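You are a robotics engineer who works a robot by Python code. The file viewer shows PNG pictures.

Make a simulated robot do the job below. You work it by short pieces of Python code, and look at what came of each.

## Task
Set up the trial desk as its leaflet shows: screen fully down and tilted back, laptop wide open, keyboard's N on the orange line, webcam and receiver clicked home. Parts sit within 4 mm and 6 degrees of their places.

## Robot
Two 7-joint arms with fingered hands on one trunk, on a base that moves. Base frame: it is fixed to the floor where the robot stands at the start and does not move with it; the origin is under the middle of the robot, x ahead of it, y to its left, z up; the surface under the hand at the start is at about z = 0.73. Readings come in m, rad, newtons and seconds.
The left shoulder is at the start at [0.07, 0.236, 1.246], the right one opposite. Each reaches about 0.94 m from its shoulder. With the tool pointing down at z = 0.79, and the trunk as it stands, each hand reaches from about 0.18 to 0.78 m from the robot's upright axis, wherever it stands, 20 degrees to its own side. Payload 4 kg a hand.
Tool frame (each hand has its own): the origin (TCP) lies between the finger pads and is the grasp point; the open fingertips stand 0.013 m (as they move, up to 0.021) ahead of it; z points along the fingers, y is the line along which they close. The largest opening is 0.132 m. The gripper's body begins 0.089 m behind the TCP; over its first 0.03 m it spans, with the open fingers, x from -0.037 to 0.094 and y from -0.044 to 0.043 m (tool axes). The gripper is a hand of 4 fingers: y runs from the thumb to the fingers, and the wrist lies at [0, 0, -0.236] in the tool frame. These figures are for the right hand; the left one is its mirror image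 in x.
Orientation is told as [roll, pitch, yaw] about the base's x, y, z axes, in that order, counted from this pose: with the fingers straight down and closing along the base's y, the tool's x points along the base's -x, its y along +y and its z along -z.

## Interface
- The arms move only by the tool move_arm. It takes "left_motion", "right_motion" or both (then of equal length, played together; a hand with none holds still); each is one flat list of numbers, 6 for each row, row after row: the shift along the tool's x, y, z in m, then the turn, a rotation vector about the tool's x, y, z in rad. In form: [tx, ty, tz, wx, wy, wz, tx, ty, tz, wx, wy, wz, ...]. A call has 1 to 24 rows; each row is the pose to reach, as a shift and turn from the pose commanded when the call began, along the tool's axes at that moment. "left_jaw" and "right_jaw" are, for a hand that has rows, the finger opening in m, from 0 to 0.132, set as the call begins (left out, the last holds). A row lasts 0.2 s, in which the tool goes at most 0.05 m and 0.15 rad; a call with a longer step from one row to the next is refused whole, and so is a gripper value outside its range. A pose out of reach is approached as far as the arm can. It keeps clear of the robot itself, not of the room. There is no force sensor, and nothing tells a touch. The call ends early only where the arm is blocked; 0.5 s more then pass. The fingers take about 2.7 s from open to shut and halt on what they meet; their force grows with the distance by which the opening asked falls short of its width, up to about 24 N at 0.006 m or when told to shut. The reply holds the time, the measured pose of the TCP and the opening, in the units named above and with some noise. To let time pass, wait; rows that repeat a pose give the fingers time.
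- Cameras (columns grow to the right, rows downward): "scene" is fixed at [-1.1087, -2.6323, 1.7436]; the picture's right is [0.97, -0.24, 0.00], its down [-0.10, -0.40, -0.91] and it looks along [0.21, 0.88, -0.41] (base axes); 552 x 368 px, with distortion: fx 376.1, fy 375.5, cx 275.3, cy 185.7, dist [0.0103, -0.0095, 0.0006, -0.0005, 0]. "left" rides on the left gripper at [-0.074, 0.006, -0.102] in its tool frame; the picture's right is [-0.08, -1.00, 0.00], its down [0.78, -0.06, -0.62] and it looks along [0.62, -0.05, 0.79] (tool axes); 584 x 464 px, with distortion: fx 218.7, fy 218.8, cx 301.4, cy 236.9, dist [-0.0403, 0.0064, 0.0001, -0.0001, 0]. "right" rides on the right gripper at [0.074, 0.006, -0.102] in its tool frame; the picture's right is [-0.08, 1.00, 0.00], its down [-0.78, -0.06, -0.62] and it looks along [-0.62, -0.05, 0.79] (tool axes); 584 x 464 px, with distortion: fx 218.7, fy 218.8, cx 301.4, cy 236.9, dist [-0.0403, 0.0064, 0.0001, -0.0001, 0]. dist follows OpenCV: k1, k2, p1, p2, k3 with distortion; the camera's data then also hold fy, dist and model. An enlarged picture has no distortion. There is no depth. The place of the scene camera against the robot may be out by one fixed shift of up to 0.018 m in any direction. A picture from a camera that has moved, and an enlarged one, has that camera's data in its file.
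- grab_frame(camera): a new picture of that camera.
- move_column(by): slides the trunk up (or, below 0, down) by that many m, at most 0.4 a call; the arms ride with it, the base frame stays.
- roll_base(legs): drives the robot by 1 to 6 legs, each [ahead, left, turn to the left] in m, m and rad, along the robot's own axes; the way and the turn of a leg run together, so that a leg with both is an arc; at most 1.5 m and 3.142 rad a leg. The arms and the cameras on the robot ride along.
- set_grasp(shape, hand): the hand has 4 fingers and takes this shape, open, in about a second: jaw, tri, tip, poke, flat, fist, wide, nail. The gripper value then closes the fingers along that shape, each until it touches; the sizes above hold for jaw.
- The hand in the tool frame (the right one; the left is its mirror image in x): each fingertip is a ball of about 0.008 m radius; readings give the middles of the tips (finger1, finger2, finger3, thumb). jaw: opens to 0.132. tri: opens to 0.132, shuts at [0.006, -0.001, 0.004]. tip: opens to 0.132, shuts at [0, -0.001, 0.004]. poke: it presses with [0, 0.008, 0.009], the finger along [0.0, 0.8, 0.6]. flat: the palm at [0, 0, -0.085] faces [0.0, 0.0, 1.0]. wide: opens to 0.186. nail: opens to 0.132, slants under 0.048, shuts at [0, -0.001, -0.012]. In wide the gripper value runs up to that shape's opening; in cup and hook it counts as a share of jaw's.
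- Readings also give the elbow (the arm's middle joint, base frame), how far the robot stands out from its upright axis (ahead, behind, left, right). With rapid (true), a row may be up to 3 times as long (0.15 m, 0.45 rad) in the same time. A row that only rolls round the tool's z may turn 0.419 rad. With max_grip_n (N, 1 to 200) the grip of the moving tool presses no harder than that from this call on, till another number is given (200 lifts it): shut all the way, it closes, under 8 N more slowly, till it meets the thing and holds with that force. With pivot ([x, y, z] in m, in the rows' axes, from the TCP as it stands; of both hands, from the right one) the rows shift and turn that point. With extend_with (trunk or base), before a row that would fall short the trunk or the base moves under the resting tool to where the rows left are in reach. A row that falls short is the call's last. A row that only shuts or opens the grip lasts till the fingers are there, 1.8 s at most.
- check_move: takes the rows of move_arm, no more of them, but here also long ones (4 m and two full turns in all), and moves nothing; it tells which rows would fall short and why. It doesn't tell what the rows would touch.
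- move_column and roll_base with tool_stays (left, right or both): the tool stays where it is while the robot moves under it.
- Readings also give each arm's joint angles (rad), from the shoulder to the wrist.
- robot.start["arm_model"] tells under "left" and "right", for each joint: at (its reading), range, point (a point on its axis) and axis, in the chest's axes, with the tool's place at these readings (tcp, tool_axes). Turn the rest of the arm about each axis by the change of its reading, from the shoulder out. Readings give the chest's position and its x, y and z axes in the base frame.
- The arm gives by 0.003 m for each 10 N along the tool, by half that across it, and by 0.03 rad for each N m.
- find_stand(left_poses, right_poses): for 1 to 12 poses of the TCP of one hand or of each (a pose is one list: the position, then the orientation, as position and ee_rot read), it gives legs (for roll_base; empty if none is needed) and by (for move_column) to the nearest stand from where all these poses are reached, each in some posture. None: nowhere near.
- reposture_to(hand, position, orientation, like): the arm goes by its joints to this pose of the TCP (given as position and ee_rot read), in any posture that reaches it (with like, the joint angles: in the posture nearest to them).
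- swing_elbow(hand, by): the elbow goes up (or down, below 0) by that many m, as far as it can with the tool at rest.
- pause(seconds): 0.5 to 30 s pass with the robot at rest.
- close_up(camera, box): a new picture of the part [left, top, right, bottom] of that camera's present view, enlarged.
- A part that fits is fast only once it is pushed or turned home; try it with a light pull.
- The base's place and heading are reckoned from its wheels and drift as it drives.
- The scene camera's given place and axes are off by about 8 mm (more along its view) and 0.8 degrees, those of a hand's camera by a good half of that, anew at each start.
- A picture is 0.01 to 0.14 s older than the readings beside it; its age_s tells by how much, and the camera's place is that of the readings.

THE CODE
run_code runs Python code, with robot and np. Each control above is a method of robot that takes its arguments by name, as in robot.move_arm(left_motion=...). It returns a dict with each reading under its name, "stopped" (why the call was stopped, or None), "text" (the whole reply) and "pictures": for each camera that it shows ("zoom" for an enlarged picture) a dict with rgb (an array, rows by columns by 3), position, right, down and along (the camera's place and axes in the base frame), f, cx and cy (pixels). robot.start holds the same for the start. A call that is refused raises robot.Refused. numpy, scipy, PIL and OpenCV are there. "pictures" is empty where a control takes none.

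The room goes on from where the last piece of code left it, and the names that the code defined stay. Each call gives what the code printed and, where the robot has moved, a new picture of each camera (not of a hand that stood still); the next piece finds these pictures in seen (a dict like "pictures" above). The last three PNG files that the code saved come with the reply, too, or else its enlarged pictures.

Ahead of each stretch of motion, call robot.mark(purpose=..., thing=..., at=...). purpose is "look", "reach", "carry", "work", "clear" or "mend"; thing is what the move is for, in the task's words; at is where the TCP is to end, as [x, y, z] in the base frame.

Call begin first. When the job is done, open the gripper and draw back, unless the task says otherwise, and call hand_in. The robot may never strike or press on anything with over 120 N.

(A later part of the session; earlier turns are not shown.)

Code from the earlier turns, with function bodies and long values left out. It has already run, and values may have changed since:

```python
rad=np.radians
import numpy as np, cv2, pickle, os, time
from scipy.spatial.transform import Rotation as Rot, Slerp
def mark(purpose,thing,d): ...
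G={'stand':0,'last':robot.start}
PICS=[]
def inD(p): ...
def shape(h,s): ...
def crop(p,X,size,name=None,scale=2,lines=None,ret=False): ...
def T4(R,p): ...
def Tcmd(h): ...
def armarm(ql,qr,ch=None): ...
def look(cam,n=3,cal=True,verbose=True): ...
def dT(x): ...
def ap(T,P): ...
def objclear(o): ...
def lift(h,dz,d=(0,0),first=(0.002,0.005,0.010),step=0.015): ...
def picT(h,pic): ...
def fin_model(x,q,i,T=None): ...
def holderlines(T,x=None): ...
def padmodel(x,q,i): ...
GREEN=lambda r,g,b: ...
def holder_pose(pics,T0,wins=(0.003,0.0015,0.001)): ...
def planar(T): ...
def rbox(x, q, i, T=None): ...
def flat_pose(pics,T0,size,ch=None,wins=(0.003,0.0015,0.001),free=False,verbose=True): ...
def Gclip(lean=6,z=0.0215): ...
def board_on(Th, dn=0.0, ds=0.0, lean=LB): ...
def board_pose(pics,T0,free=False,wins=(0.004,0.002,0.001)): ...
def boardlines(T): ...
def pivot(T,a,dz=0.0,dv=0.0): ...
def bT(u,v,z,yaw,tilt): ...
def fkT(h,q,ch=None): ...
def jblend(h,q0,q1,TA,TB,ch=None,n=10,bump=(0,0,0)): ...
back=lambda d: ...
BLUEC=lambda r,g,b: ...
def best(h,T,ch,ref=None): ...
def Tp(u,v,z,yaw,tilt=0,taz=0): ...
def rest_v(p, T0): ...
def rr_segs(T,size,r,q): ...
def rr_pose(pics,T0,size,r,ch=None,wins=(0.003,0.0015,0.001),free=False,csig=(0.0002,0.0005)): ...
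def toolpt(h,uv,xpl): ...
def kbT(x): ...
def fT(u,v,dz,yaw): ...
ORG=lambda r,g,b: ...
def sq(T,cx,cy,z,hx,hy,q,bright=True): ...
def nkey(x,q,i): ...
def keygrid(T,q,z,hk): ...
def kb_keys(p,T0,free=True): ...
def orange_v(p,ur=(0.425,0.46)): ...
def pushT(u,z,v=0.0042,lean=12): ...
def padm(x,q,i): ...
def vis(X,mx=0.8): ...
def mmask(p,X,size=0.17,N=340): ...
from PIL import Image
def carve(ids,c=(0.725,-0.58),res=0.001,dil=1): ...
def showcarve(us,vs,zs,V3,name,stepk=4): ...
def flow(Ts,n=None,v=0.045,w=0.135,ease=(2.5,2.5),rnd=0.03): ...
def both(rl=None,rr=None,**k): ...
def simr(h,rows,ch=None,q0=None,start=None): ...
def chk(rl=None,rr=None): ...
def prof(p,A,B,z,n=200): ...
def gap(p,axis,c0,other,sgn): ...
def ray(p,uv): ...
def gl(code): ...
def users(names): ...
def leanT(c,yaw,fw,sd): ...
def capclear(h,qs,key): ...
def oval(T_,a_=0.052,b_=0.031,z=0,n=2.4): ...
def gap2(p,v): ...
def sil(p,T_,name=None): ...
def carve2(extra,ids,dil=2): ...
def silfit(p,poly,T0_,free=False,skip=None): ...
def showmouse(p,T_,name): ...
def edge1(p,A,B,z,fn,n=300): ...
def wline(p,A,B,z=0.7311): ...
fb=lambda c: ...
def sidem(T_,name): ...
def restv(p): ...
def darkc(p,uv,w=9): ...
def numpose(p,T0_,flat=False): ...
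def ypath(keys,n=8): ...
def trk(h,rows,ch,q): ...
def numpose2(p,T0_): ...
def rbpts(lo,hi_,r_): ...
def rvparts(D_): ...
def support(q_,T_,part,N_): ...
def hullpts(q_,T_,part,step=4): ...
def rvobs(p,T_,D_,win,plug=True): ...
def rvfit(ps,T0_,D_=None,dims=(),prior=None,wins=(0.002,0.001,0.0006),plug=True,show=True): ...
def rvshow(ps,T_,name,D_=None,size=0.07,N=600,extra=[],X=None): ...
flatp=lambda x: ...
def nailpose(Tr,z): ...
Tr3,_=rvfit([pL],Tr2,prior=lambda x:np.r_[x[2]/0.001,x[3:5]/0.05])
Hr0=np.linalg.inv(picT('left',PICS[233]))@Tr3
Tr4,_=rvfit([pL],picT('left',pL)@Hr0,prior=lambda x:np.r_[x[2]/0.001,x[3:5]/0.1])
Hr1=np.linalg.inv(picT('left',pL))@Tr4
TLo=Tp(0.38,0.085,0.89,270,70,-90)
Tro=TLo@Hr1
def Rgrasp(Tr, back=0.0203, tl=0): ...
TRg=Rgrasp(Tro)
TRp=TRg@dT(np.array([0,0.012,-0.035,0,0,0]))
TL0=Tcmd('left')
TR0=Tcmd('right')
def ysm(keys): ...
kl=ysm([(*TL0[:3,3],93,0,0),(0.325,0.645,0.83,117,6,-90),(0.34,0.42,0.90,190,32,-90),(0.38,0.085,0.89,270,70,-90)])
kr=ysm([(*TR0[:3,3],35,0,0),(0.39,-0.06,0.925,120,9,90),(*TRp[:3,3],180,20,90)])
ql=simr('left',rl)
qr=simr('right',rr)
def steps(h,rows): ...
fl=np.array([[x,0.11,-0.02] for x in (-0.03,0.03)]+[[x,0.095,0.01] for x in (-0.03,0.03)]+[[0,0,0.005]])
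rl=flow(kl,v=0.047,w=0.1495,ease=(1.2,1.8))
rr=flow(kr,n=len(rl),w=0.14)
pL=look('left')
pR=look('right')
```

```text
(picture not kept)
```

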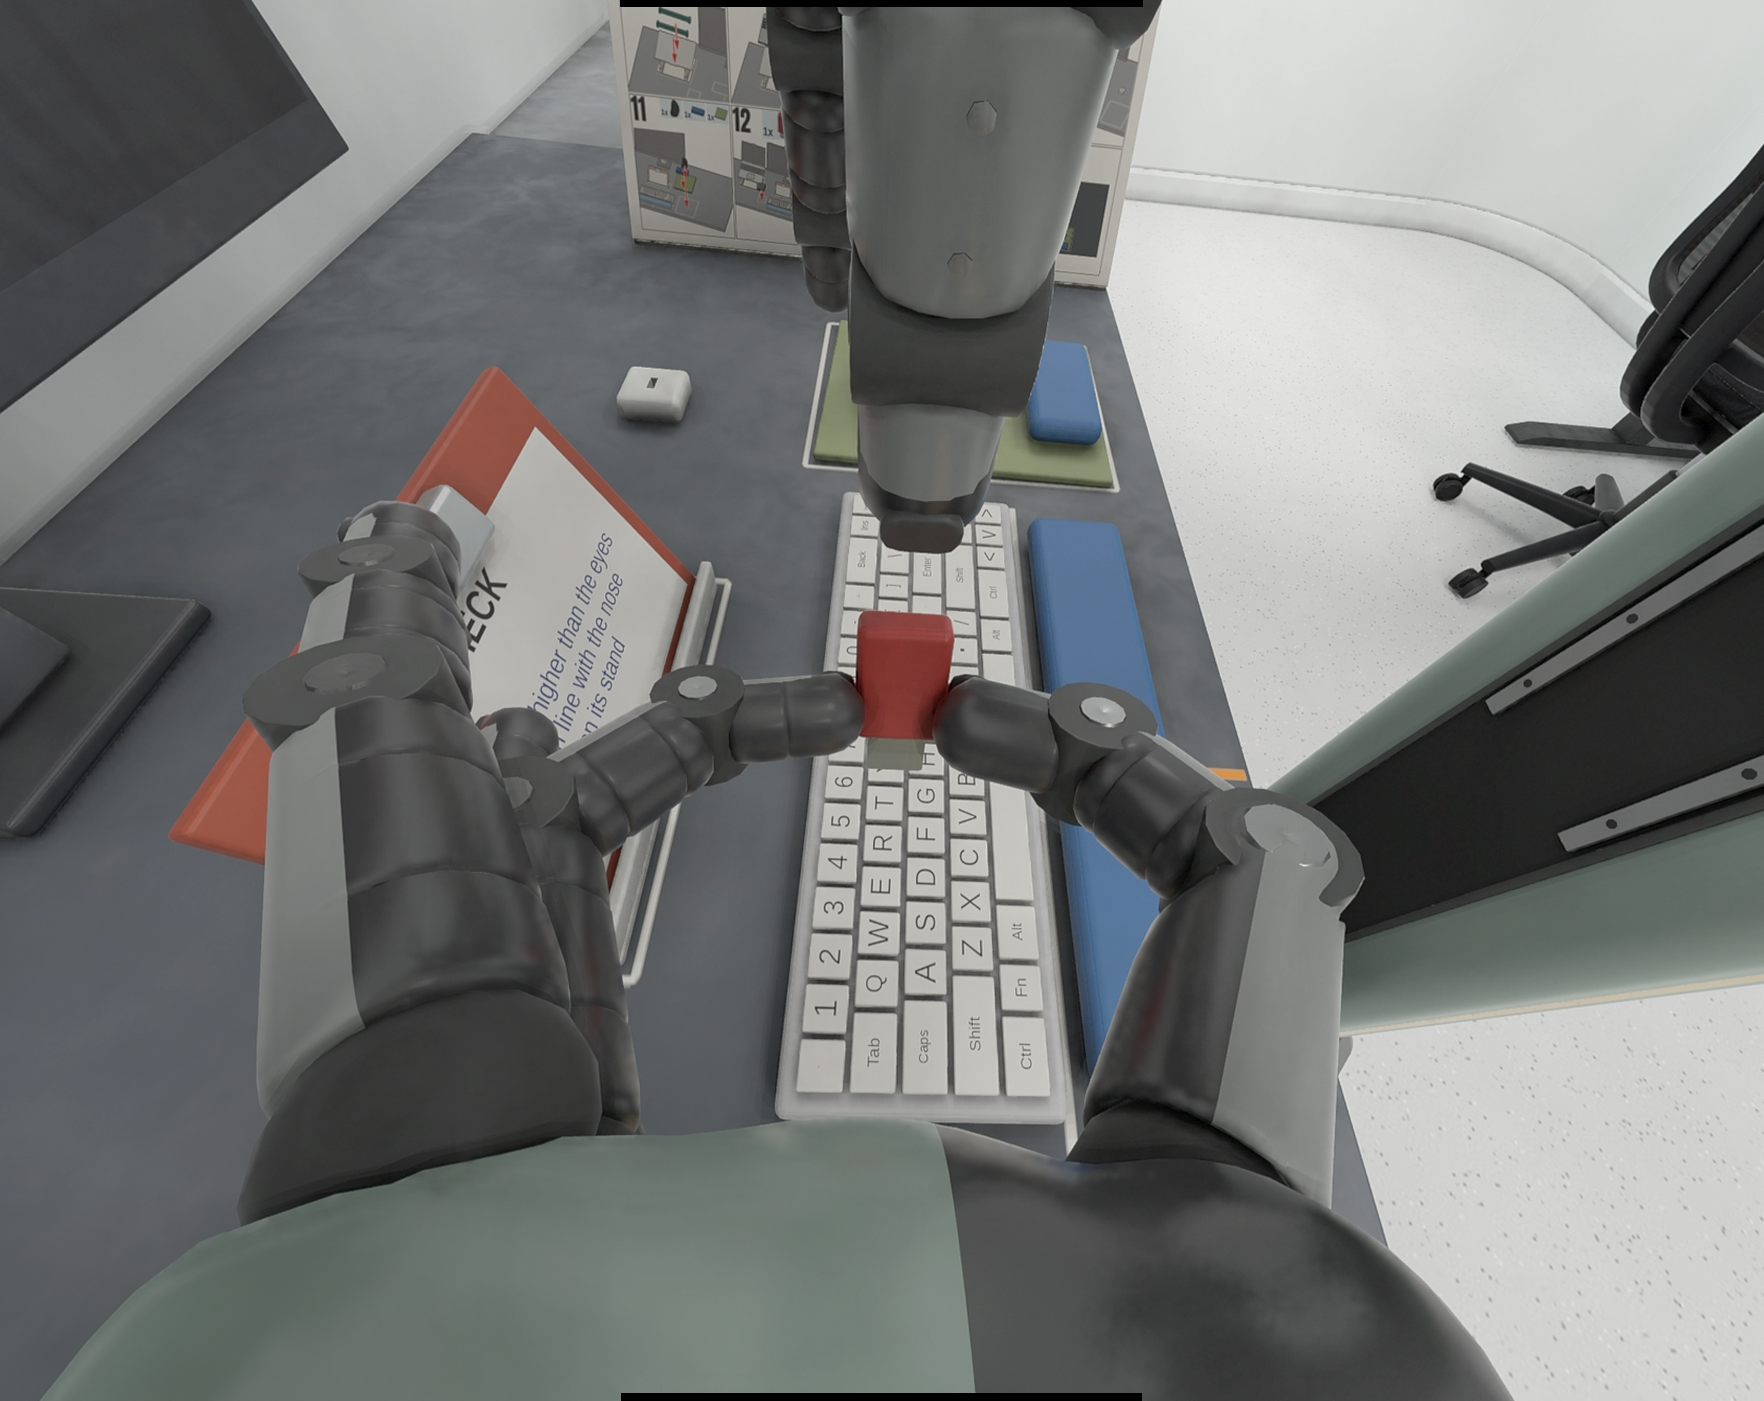

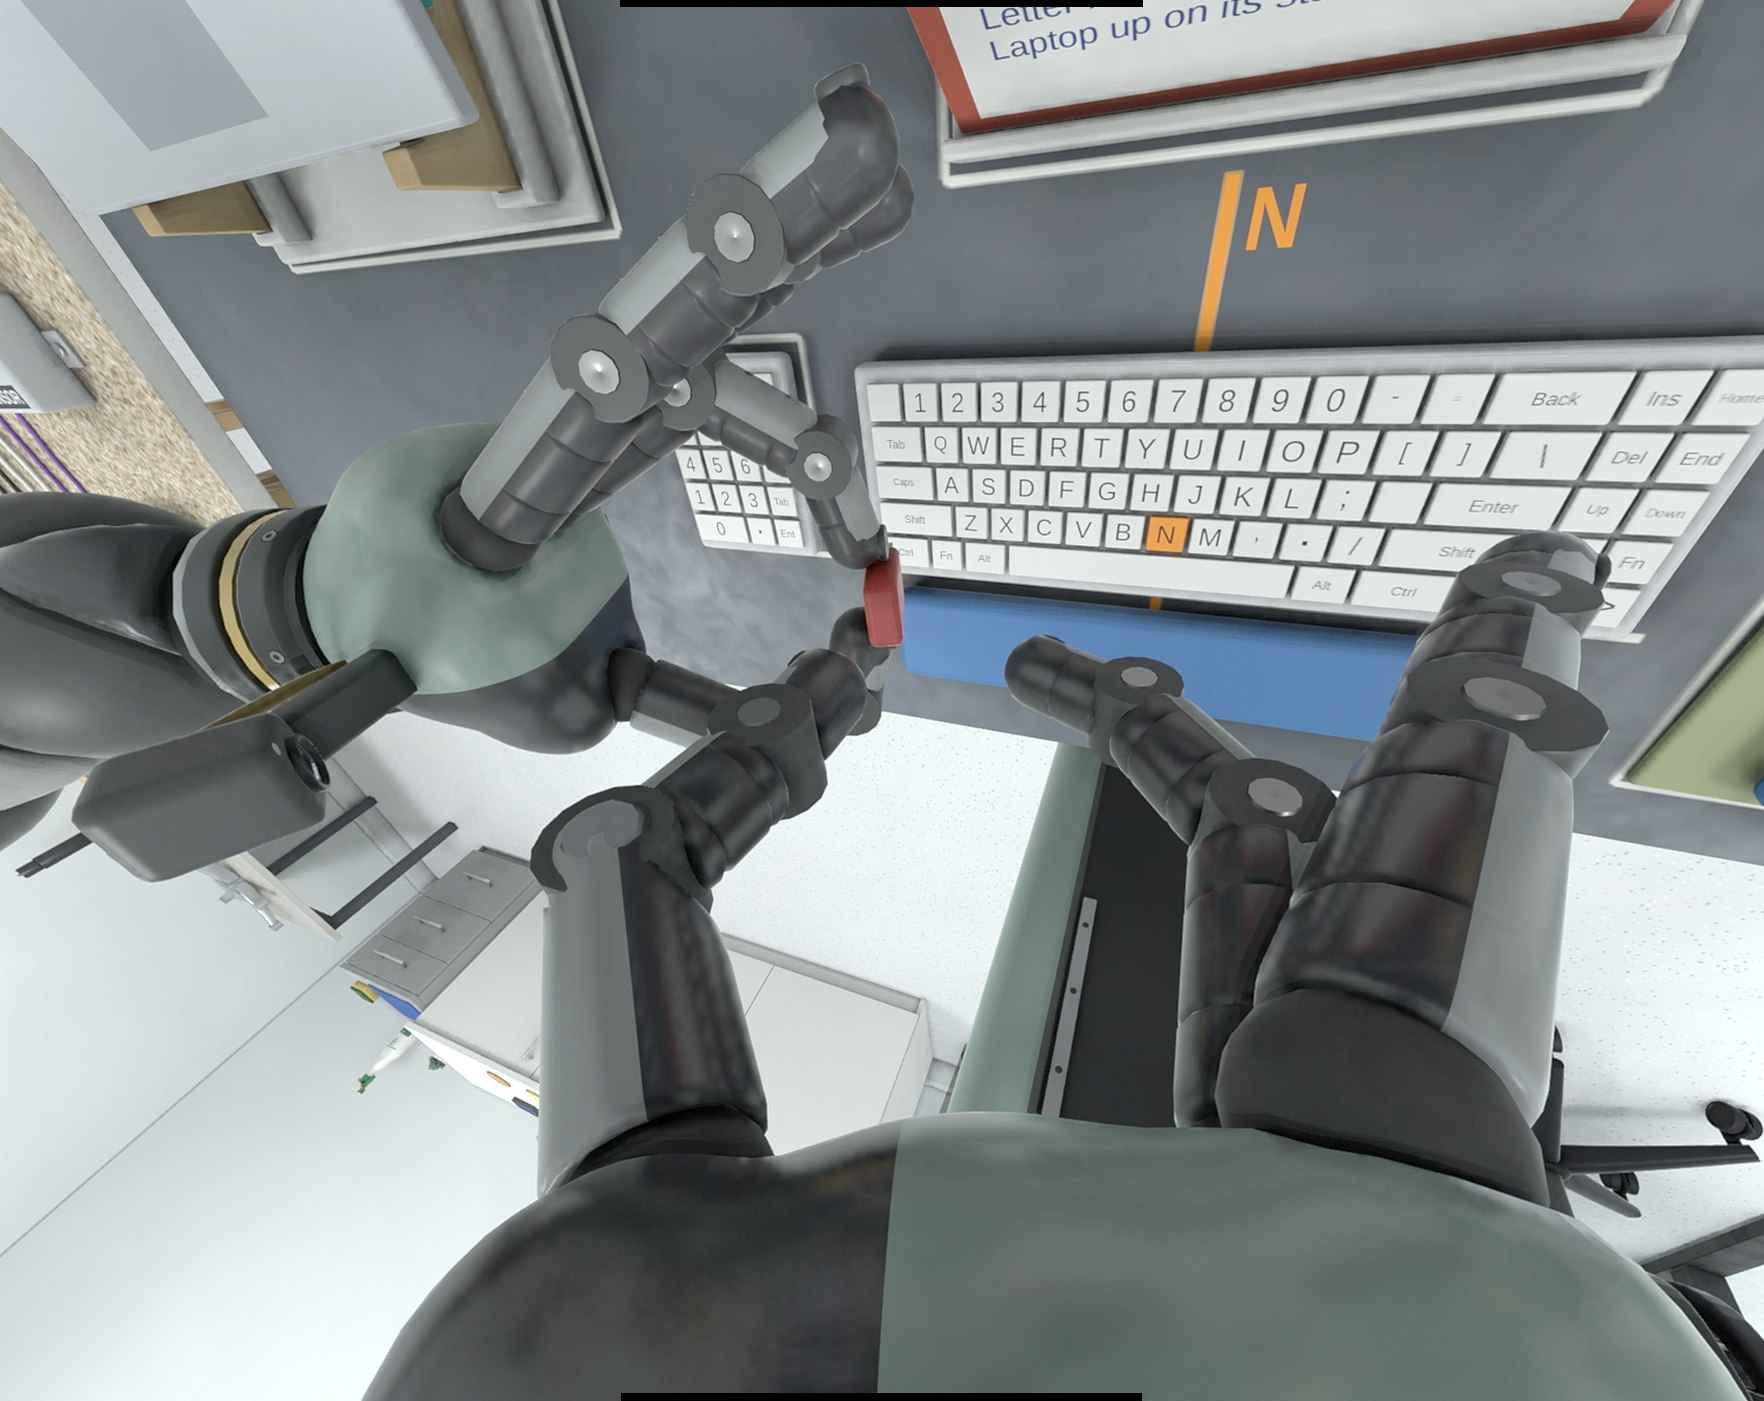

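```python
T0r=picT('left',pL)@Hr1
TrL,_=rvfit([pL],T0r,prior=lambda x:np.r_[x[2]/0.0007,x[3:5]/0.05],plug=False)
TrR,_=rvfit([pR],TrL,prior=lambda x:np.r_[x[:3]/0.0015,x[3:]/0.02],plug=False,wins=(0.003,0.0015,0.0008))
TrB,_=rvfit([pL,pR],TrR,prior=lambda x:np.r_[x[:3]/0.003,x[3:]/0.03],plug=False)
for nm,T_ in (('L',TrL),('R',TrR),('B',TrB)): print(nm,'in left',np.round((np.linalg.inv(picT('left',pL))@T_)[:3,3],4),'in right',np.round((np.linalg.inv(picT('right',pR))@T_)[:3,3],4))
print(np.round(np.linalg.inv(picT('right',pR))@TrB,3))
tipsR=ap(picT('right',pR),np.array(G['last']['right_fingertips'])); tipsL=ap(picT('left',pL),np.array(G['last']['left_fingertips']))
def circ(p,X,r_):
    q_=inD(p); d=X-q_['position']; d/=np.linalg.norm(d); e1=np.cross(d,[0,0,1.]); e1/=np.linalg.norm(e1); e2=np.cross(d,e1); t=np.linspace(0,2*np.pi,40)[:,None]; return X+r_*(np.cos(t)*e1+np.sin(t)*e2)
for p,nm in ((pL,'a.png'),(pR,'b.png')):
    rvshow([p],TrB,nm,size=0.11,N=1100,extra=[circ(p,tipsR[1],0.0083),circ(p,tipsR[3],0.01),circ(p,tipsL[1],0.0083),circ(p,tipsL[3],0.01)],X=ap(TrB,np.array([[-0.025,0,0]]))[0])
```

```text
recv [0.3778 0.0921 0.8825] [-1.3 68.2 89.4] n [68] {} sd mm [0.44 0.16 0.47]
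  recv [0.3775 0.0937 0.8834] [-1.1 68.8 89.4] n [45] {} sd mm [1.25 0.81 0.21]
  recv [0.3779 0.0932 0.884 ] [-1.3 69.3 89.1] n [68, 45] {} sd mm [0.12 0.38 0.24]
L in left [ 0.0085 -0.0017 -0.0031] in right [-0.0006 -0.0114  0.0625]
R in left [ 0.0082 -0.0021 -0.0049] in right [-0.001  -0.0132  0.0622]
B in left [ 0.0075 -0.0017 -0.0046] in right [-0.0006 -0.0129  0.0615]
[[ 0.002 -1.    -0.003 -0.001]
 [ 0.002  0.003 -1.    -0.013]
 [ 1.     0.002  0.002  0.061]
 [ 0.     0.     0.     1.   ]]
at 601 s; pictures: a.png, b.png
```

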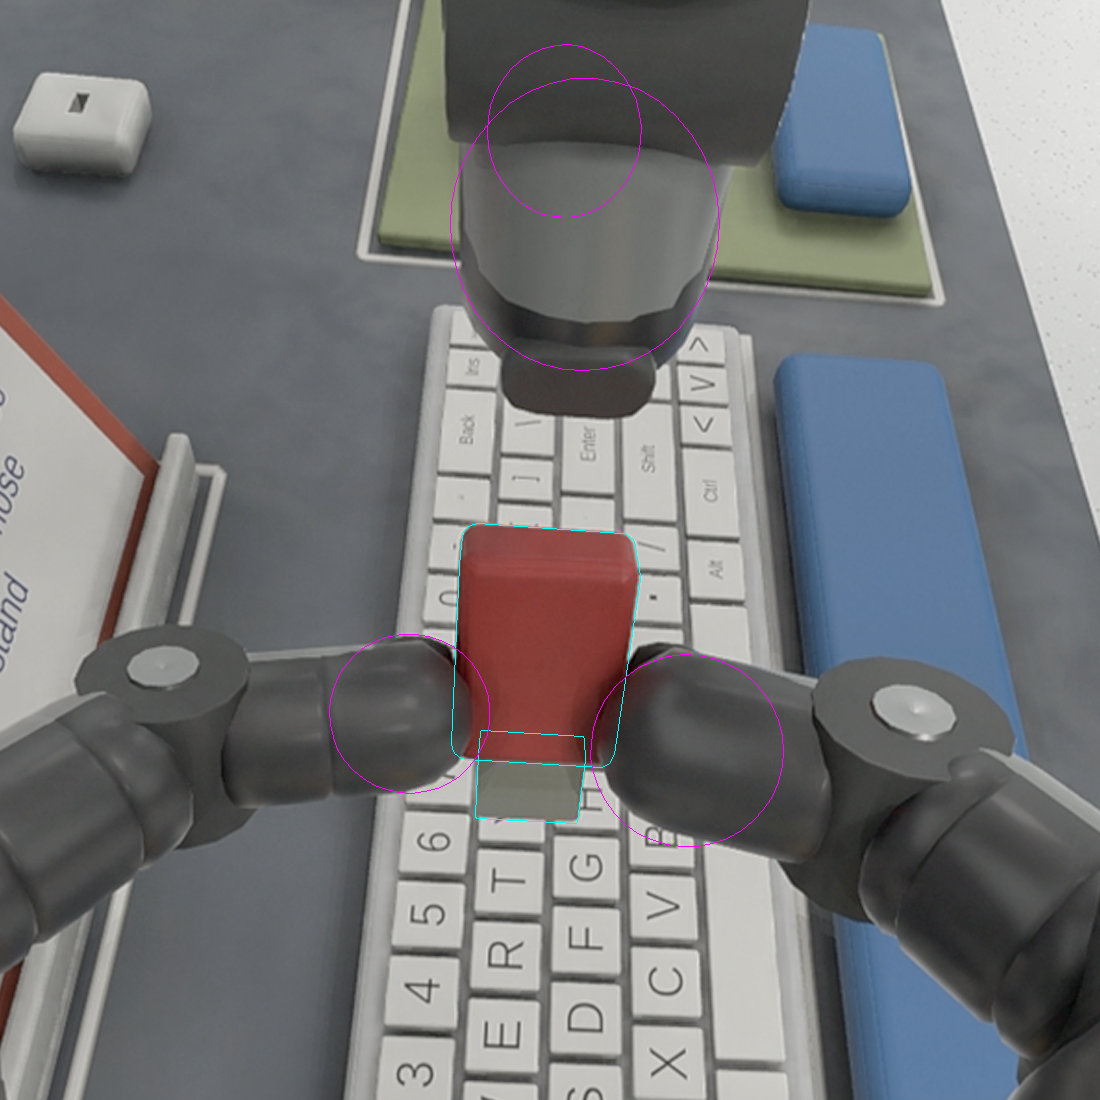

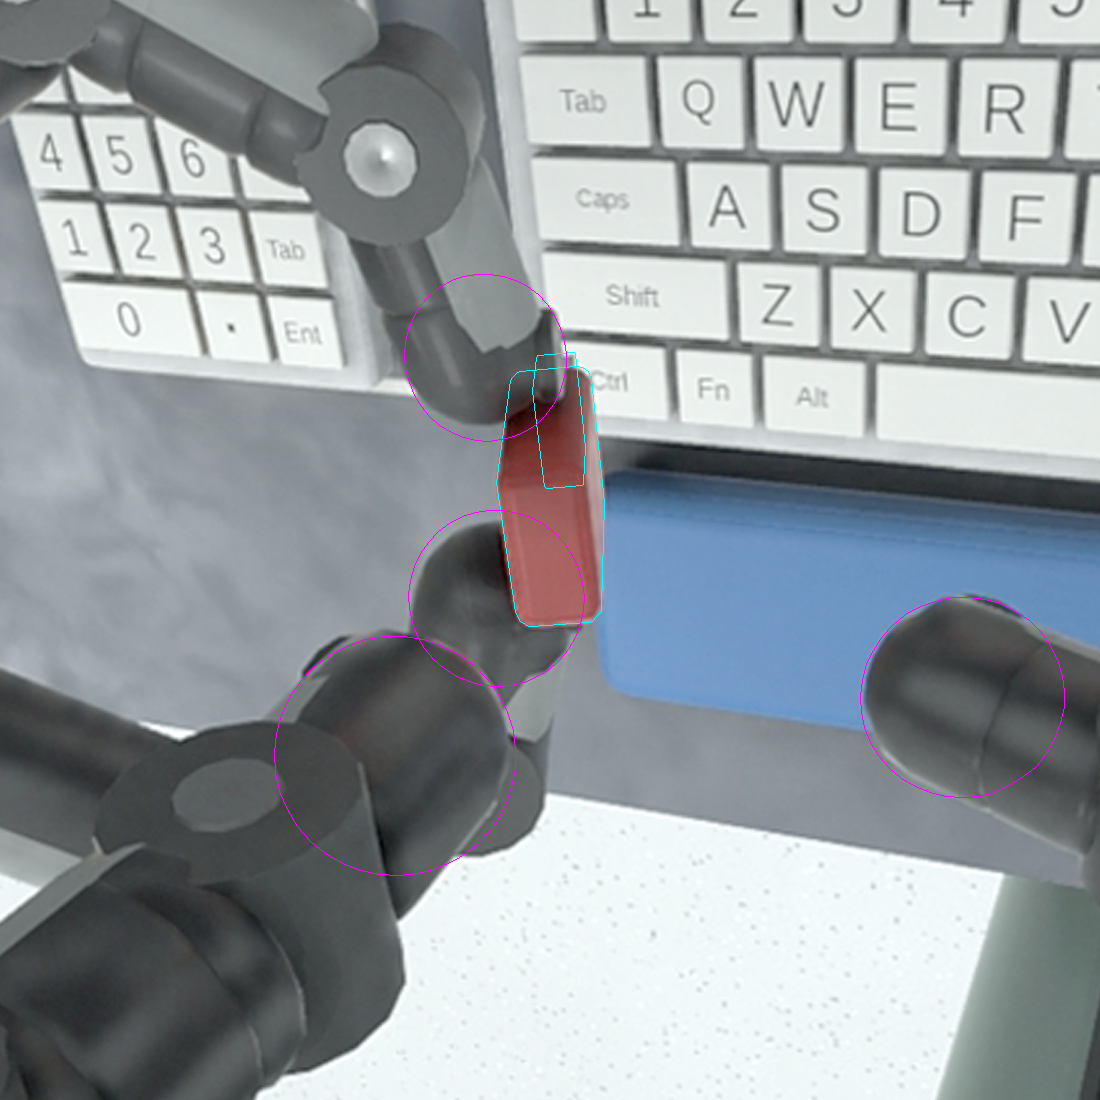

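```python
TR0=Tcmd('right'); D_=np.array([-0.0007,-0.0123,0.0376])
rr=[TR0@dT(np.r_[D_*np.array([a_,a_,b_]),0,0,0]) for a_,b_ in ((0.25,0.12),(0.6,0.38),(0.9,0.67),(1,0.9),(1,1))]
chk(None,rr)
mark('reach','receiver',rr[-1][:3,3])
r=both(None,rr,rj=0.021); print(r['stopped'])
pL=look('left'); pR=look('right'); print(np.round(G['last']['right_fingertips'],4))
TrB2,_=rvfit([pL,pR],TrB,prior=lambda x:np.r_[x[:3]/0.002,x[3:]/0.02],plug=False)
TrR2,_=rvfit([pR],TrB2,prior=lambda x:np.r_[x[:3]/0.001,x[3:]/0.02],plug=False)
for nm,T_ in (('R',TrR2),('B',TrB2)): print(nm,'in left',np.round((np.linalg.inv(picT('left',pL))@T_)[:3,3],4),'in right',np.round((np.linalg.inv(picT('right',pR))@T_)[:3,3],4))
def showho(T_):
    tipsR=ap(picT('right',pR),np.array(G['last']['right_fingertips']))
    for p,nm in ((pL,'a.png'),(pR,'b.png')): rvshow([p],T_,nm,size=0.08,N=900,extra=[circ(p,tipsR[1],0.0083),circ(p,tipsR[3],0.01)],X=ap(T_,np.array([[-0.015,0,0]]))[0])
showho(TrB2)
```

```text
every row is in reach
right fingertips at the last pose, as now bent (base frame): [[0.391, 0.098, 0.877], [0.349, 0.168, 0.891], [0.347, 0.084, 0.878], [0.338, 0.211, 0.91]]
right t=602.7 desk=[0.3767 0.0817 0.903 ] err_mm=[-0.4 -1.7 -1.1] err_mrad=[ 1. -1. -2.] grip=0.0218 j=[ 1.7   0.1  -2.04  2.1  -0.76 -0.23 -1.27] elbow=[ 0.46 -0.27  1.33]
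None
pic 237 left n 7 ['holdu0', 'padu1'] e [-0.1 -0.7  0.1  0.7  0.   0.3] stand [252.   -1.5  11.9] z 0.7310
pic 238 right n 27 ['holdu0', 'numv0', 'orange', 'standu0'] e [-0.1  0.7 -0.9 -0.8 -0.1 -0.4] stand [252.2  -1.2  11.9] z 0.7310
[[ 0.0228  0.1021 -0.0119]
 [-0.0002  0.0179  0.0045]
 [-0.0228  0.1003 -0.0115]
 [ 0.     -0.0197  0.003 ]]
  recv [0.3767 0.0936 0.8826] [-1.  69.3 89.4] n [0, 56] {} sd mm [1.01 0.84 0.16]
  recv [0.3765 0.0937 0.8824] [-0.8 69.4 89.6] n [57] {} sd mm [0.68 0.57 0.15]
R in left [ 0.0091 -0.0032 -0.0046] in right [-0.0002 -0.0016  0.0254]
B in left [ 0.0089 -0.0029 -0.0046] in right [ 0.     -0.0017  0.0251]
at 603 s; pictures: scene, right, z.png, a.png, b.png
```

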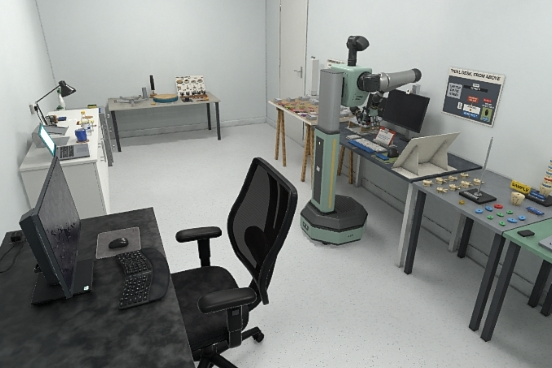

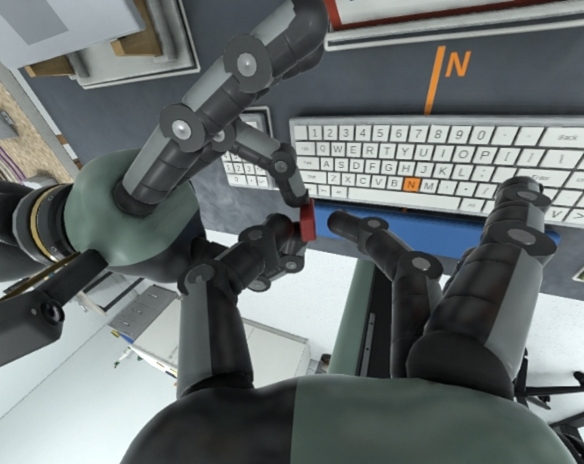

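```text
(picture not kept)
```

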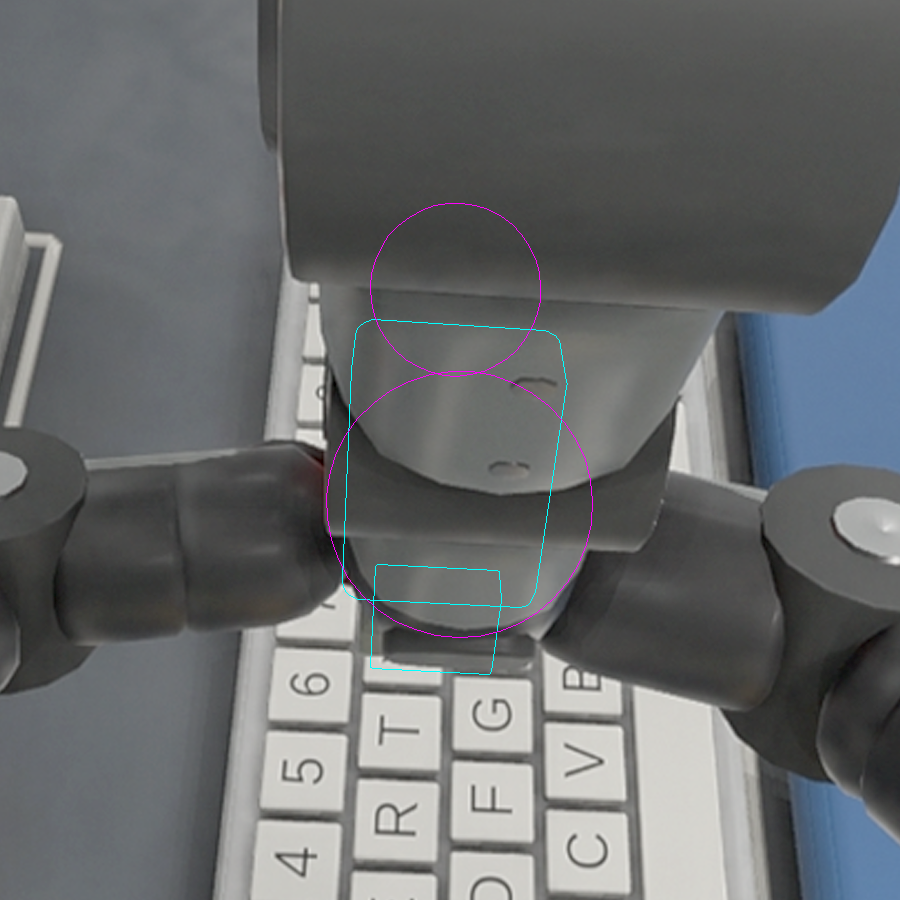

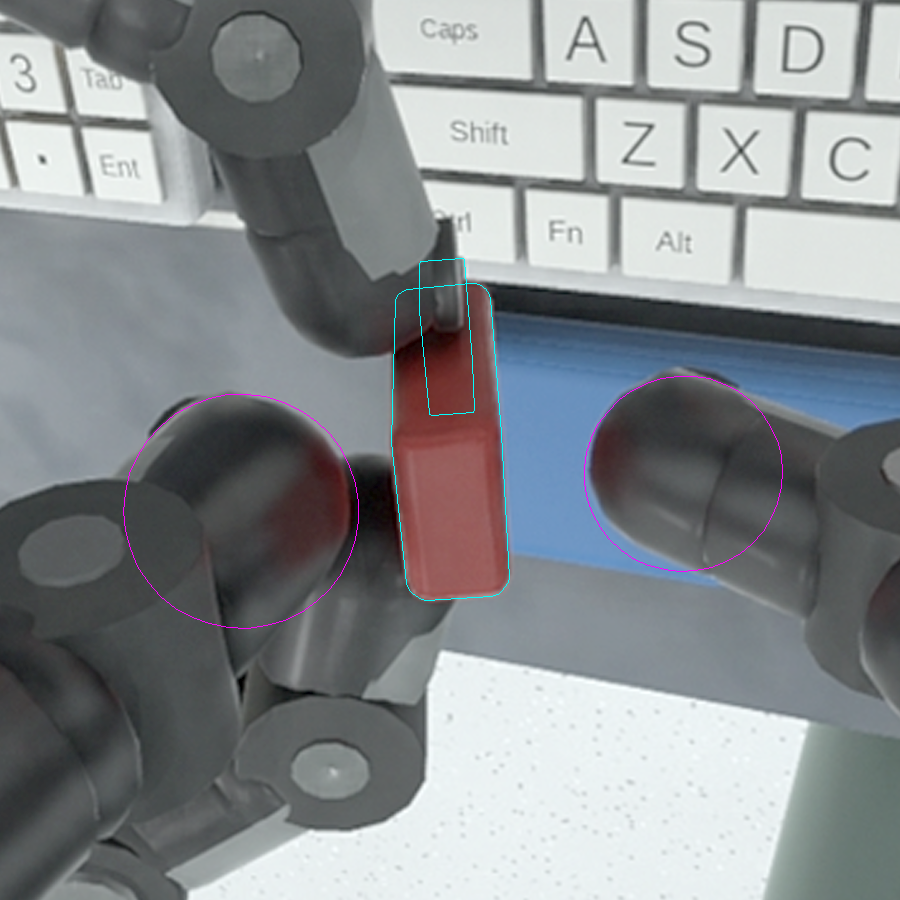

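```python
TR0=Tcmd('right'); Tg=TR0@dT(np.array([0,-0.0012,0.0026,0,0,0]))
r=both(None,[Tg,Tg])
r=both(None,[Tg]*4,rj=0.0,force=16)
pR=look('right'); pL=look('left'); print(np.round(G['last']['right_fingertips'],4),G['last']['left_grip_width'])
TrR3,_=rvfit([pR],TrB2,prior=lambda x:np.r_[x[:3]/0.001,x[3:]/0.05],plug=False); Hq=np.linalg.inv(picT('right',pR))@TrR3; print(np.round(Hq,4))
showho(TrR3)
```

```text
right t=603.3 desk=[0.3782 0.0848 0.9009] err_mm=[ 0.7 -0.2 -1.2] err_mrad=[-1. -1. -3.] grip=0.0218 j=[ 1.7   0.09 -2.04  2.09 -0.76 -0.23 -1.28] elbow=[ 0.46 -0.27  1.33]
right t=605.5 desk=[0.3778 0.0847 0.9007] err_mm=[ 0.4 -0.4 -1.4] err_mrad=[-1. -1. -3.] grip=0.0056 j=[ 1.7   0.09 -2.04  2.09 -0.76 -0.23 -1.28] elbow=[ 0.46 -0.27  1.33]
pic 239 right n 26 ['holdu0', 'orange', 'standu0'] e [-0.1  0.9  1.3 -1.  -0.1 -0. ] stand [252.1  -1.1  12. ] z 0.7310
pic 240 left n 6 ['holdu0'] e [-0.1 -0.8  0.3  0.8  0.   0.2] stand [252.1  -1.2  12. ] z 0.7310
[[ 0.023   0.0853  0.0005]
 [ 0.0005  0.009   0.0047]
 [-0.0232  0.0859  0.0001]
 [ 0.0001 -0.0115  0.003 ]] 0.012
  recv [0.3765 0.0937 0.8826] [-1.1 69.1 89.7] n [29] {} sd mm [0.84 0.76 0.3 ]
[[-0.0014 -0.9999 -0.0129 -0.0011]
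 [ 0.0011  0.0129 -0.9999 -0.0011]
 [ 1.     -0.0014  0.0011  0.0219]
 [ 0.      0.      0.      1.    ]]
at 606 s; pictures: scene, right, z.png, a.png, b.png
```

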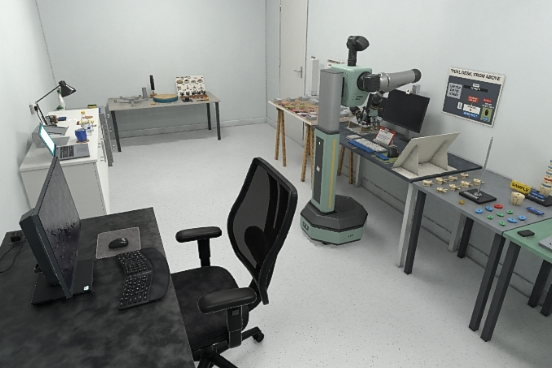

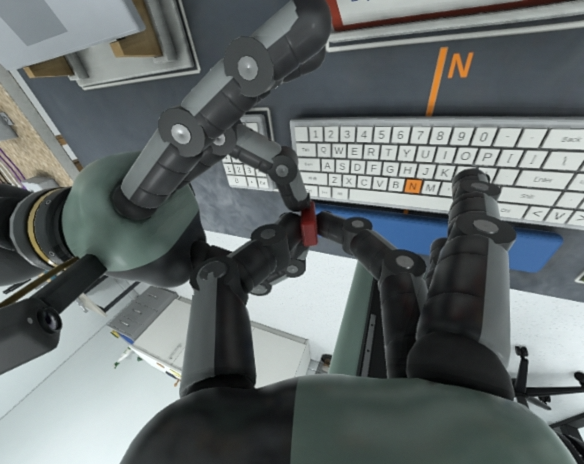

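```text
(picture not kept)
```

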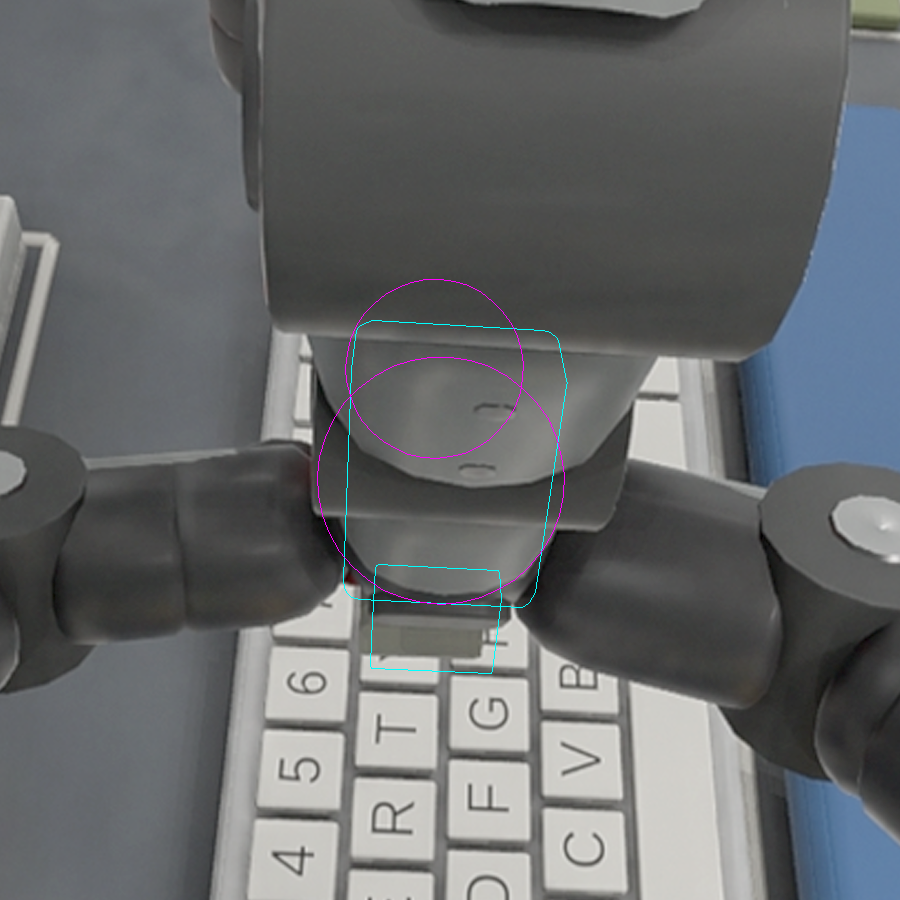

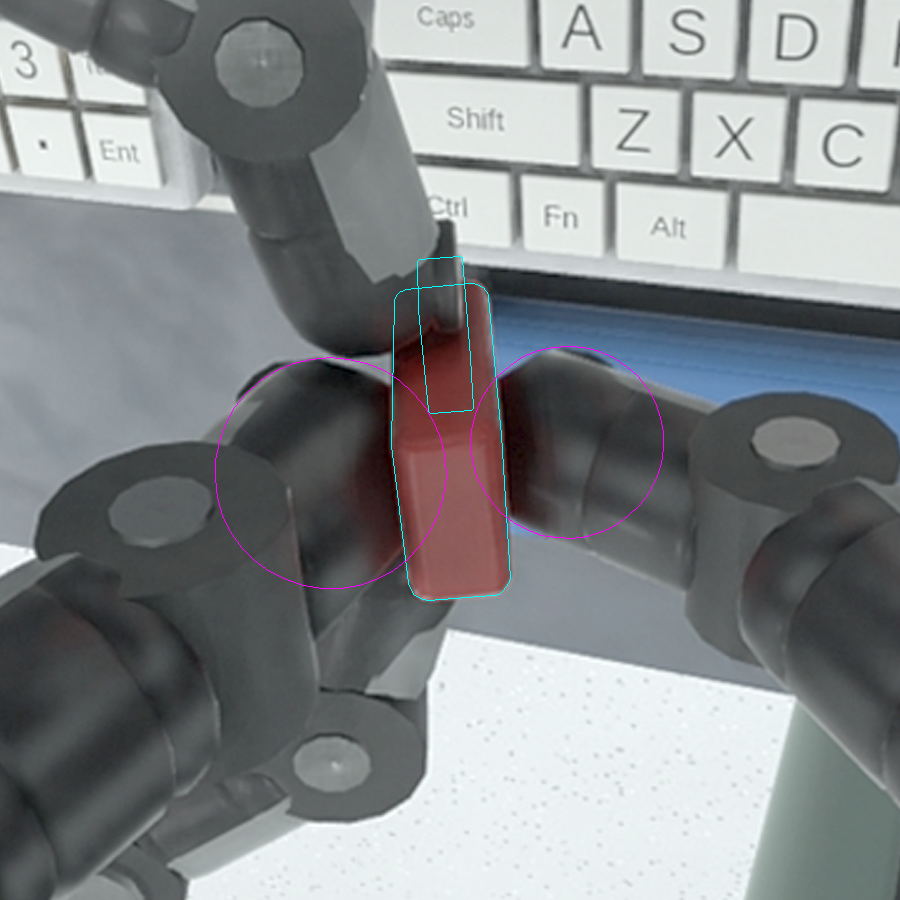

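```python
TL0=Tcmd('left'); rl=[TL0]*3+[TL0@dT(np.array([0.3*z,0,-z,0,0,0])) for z in (0.004,0.014,0.028,0.04,0.045)]
chk(rl,None)
mark('clear','receiver',rl[-1][:3,3])
r=both(rl,None,lj=0.04)
pR=look('right'); pL=look('left'); print(np.round(G['last']['right_fingertips'],4),G['last']['right_grip_width'])
TrR4,_=rvfit([pR,pL],picT('right',pR)@Hq,prior=lambda x:np.r_[x[:3]/0.002,x[3:]/0.1],wins=(0.003,0.0015,0.0008)); Hq2=np.linalg.inv(picT('right',pR))@TrR4; print(np.round(Hq2,4))
showho(TrR4)
```

```text
every row is in reach
left fingertips at the last pose, as now bent (base frame): [[0.42, 0.249, 0.914], [0.343, 0.248, 0.896], [0.411, 0.262, 0.871], [0.314, 0.241, 0.897]]
left t=608.8 desk=[0.3807 0.1324 0.893 ] err_mm=[0.6 0.4 0.3] err_mrad=[ 1. -0. -0.] grip=0.0396 j=[ 1.13  1.33 -2.04  2.   -0.13  0.64  2.16] elbow=[0.22 0.54 1.23]
pic 241 right n 14 ['holdu0', 'numv0', 'orange'] e [ 0.1  1.   0.5 -1.1 -0.1  0.3] stand [252.   -1.1  12. ] z 0.7310
pic 242 left n 14 ['holdu0', 'holdv1', 'numv0', 'orange'] e [-0.3 -0.   0.6 -0.2 -0.1  0.1] stand [251.9  -1.1  12.1] z 0.7310
[[ 0.023   0.0853  0.0005]
 [ 0.0005  0.009   0.0047]
 [-0.0232  0.0778  0.0035]
 [ 0.0001 -0.0115  0.003 ]] 0.0056
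  recv [0.3775 0.0936 0.8844] [-3.4 68.8 88.2] n [49, 43] {} sd mm [0.14 0.09 0.16]
[[ 0.0083 -0.9996 -0.0277  0.0002]
 [-0.0031  0.0277 -0.9996 -0.0011]
 [ 1.      0.0084 -0.0028  0.0206]
 [ 0.      0.      0.      1.    ]]
at 609 s; pictures: scene, left, z.png, a.png, b.png
```

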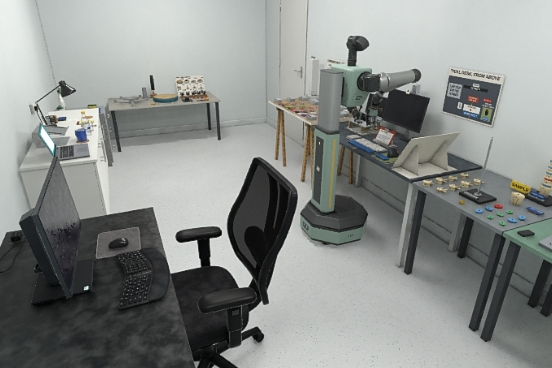

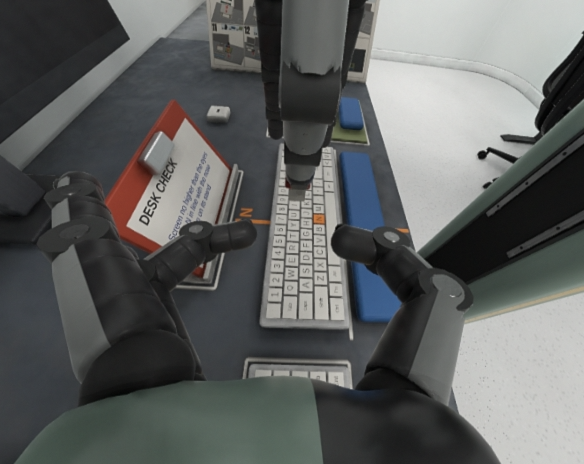

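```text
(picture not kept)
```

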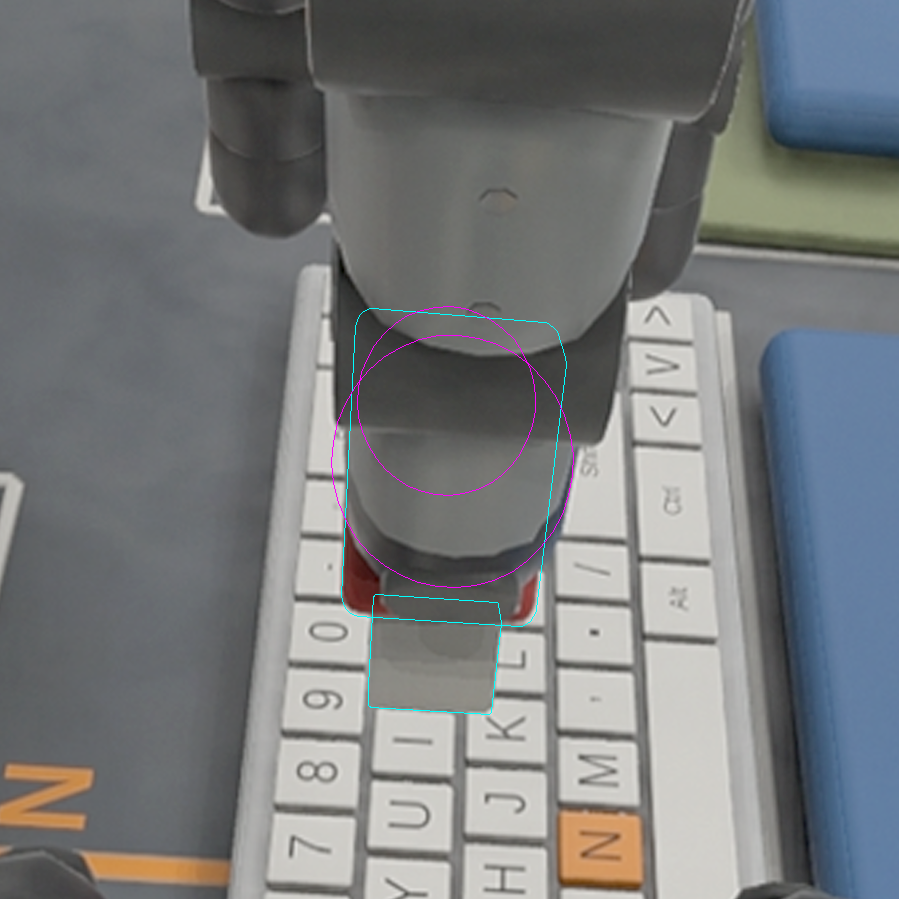

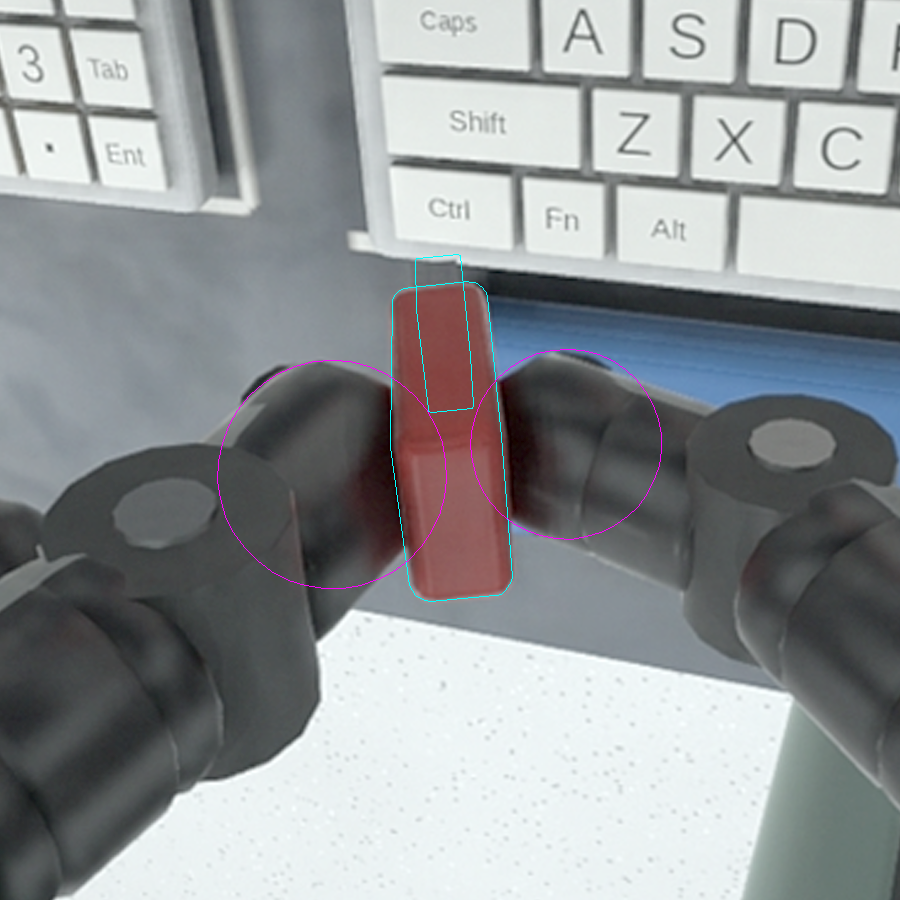

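```python
Xs_=np.array([0.543,-0.244,0.746]); CR={}
ims=[]
for i in (211,213,231,227,205,242,220,159):
    o=crop(PICS[i],Xs_,0.03,None,450); CR[i]=o; im=np.asarray(o['rgb']).astype(float); im=np.clip((im-im.min())/(np.percentile(im,99)-im.min())*255,0,255).astype(np.uint8); im=np.ascontiguousarray(im)
    for k in range(50,450,50): cv2.line(im,(k,0),(k,8),(255,0,0),1); cv2.line(im,(0,k),(8,k),(255,0,0),1)
    cv2.putText(im,str(i),(12,28),0,0.7,(0,0,255),2); ims.append(im); print(i,np.round(inD(PICS[i])['position'],3))
Image.fromarray(np.vstack([np.hstack(ims[:4]),np.hstack(ims[4:])])).save('a.png')
```

```text
211 [ 0.511 -0.207  0.853]
213 [ 0.506 -0.207  0.852]
231 [ 0.336 -0.149  1.007]
227 [ 0.335 -0.402  1.008]
205 [ 0.391 -0.073  1.048]
242 [0.381 0.206 1.   ]
220 [ 0.273 -0.269  0.862]
159 [ 0.442 -0.038  0.858]
Traceback (most recent call last):
  File "code345", line 8, in <module>
    Image.fromarray(np.vstack([np.hstack(ims[:4]),np.hstack(ims[4:])])).save('a.png')
                                                  ~~~~~~~~~^^^^^^^^^
ValueError: all the input array dimensions except for the concatenation axis must match exactly, but along dimension 0, the array at index 0 has size 450 and the array at index 1 has size 449
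at 609 s; pictures: none, as the robot has not moved
```

```python
ims=[np.pad(im,((0,450-im.shape[0]),(0,450-im.shape[1]),(0,0))) for im in ims]
Image.fromarray(np.vstack([np.hstack(ims[:4]),np.hstack(ims[4:])])).save('a.png')
```

```text
at 609 s; pictures: a.png
```

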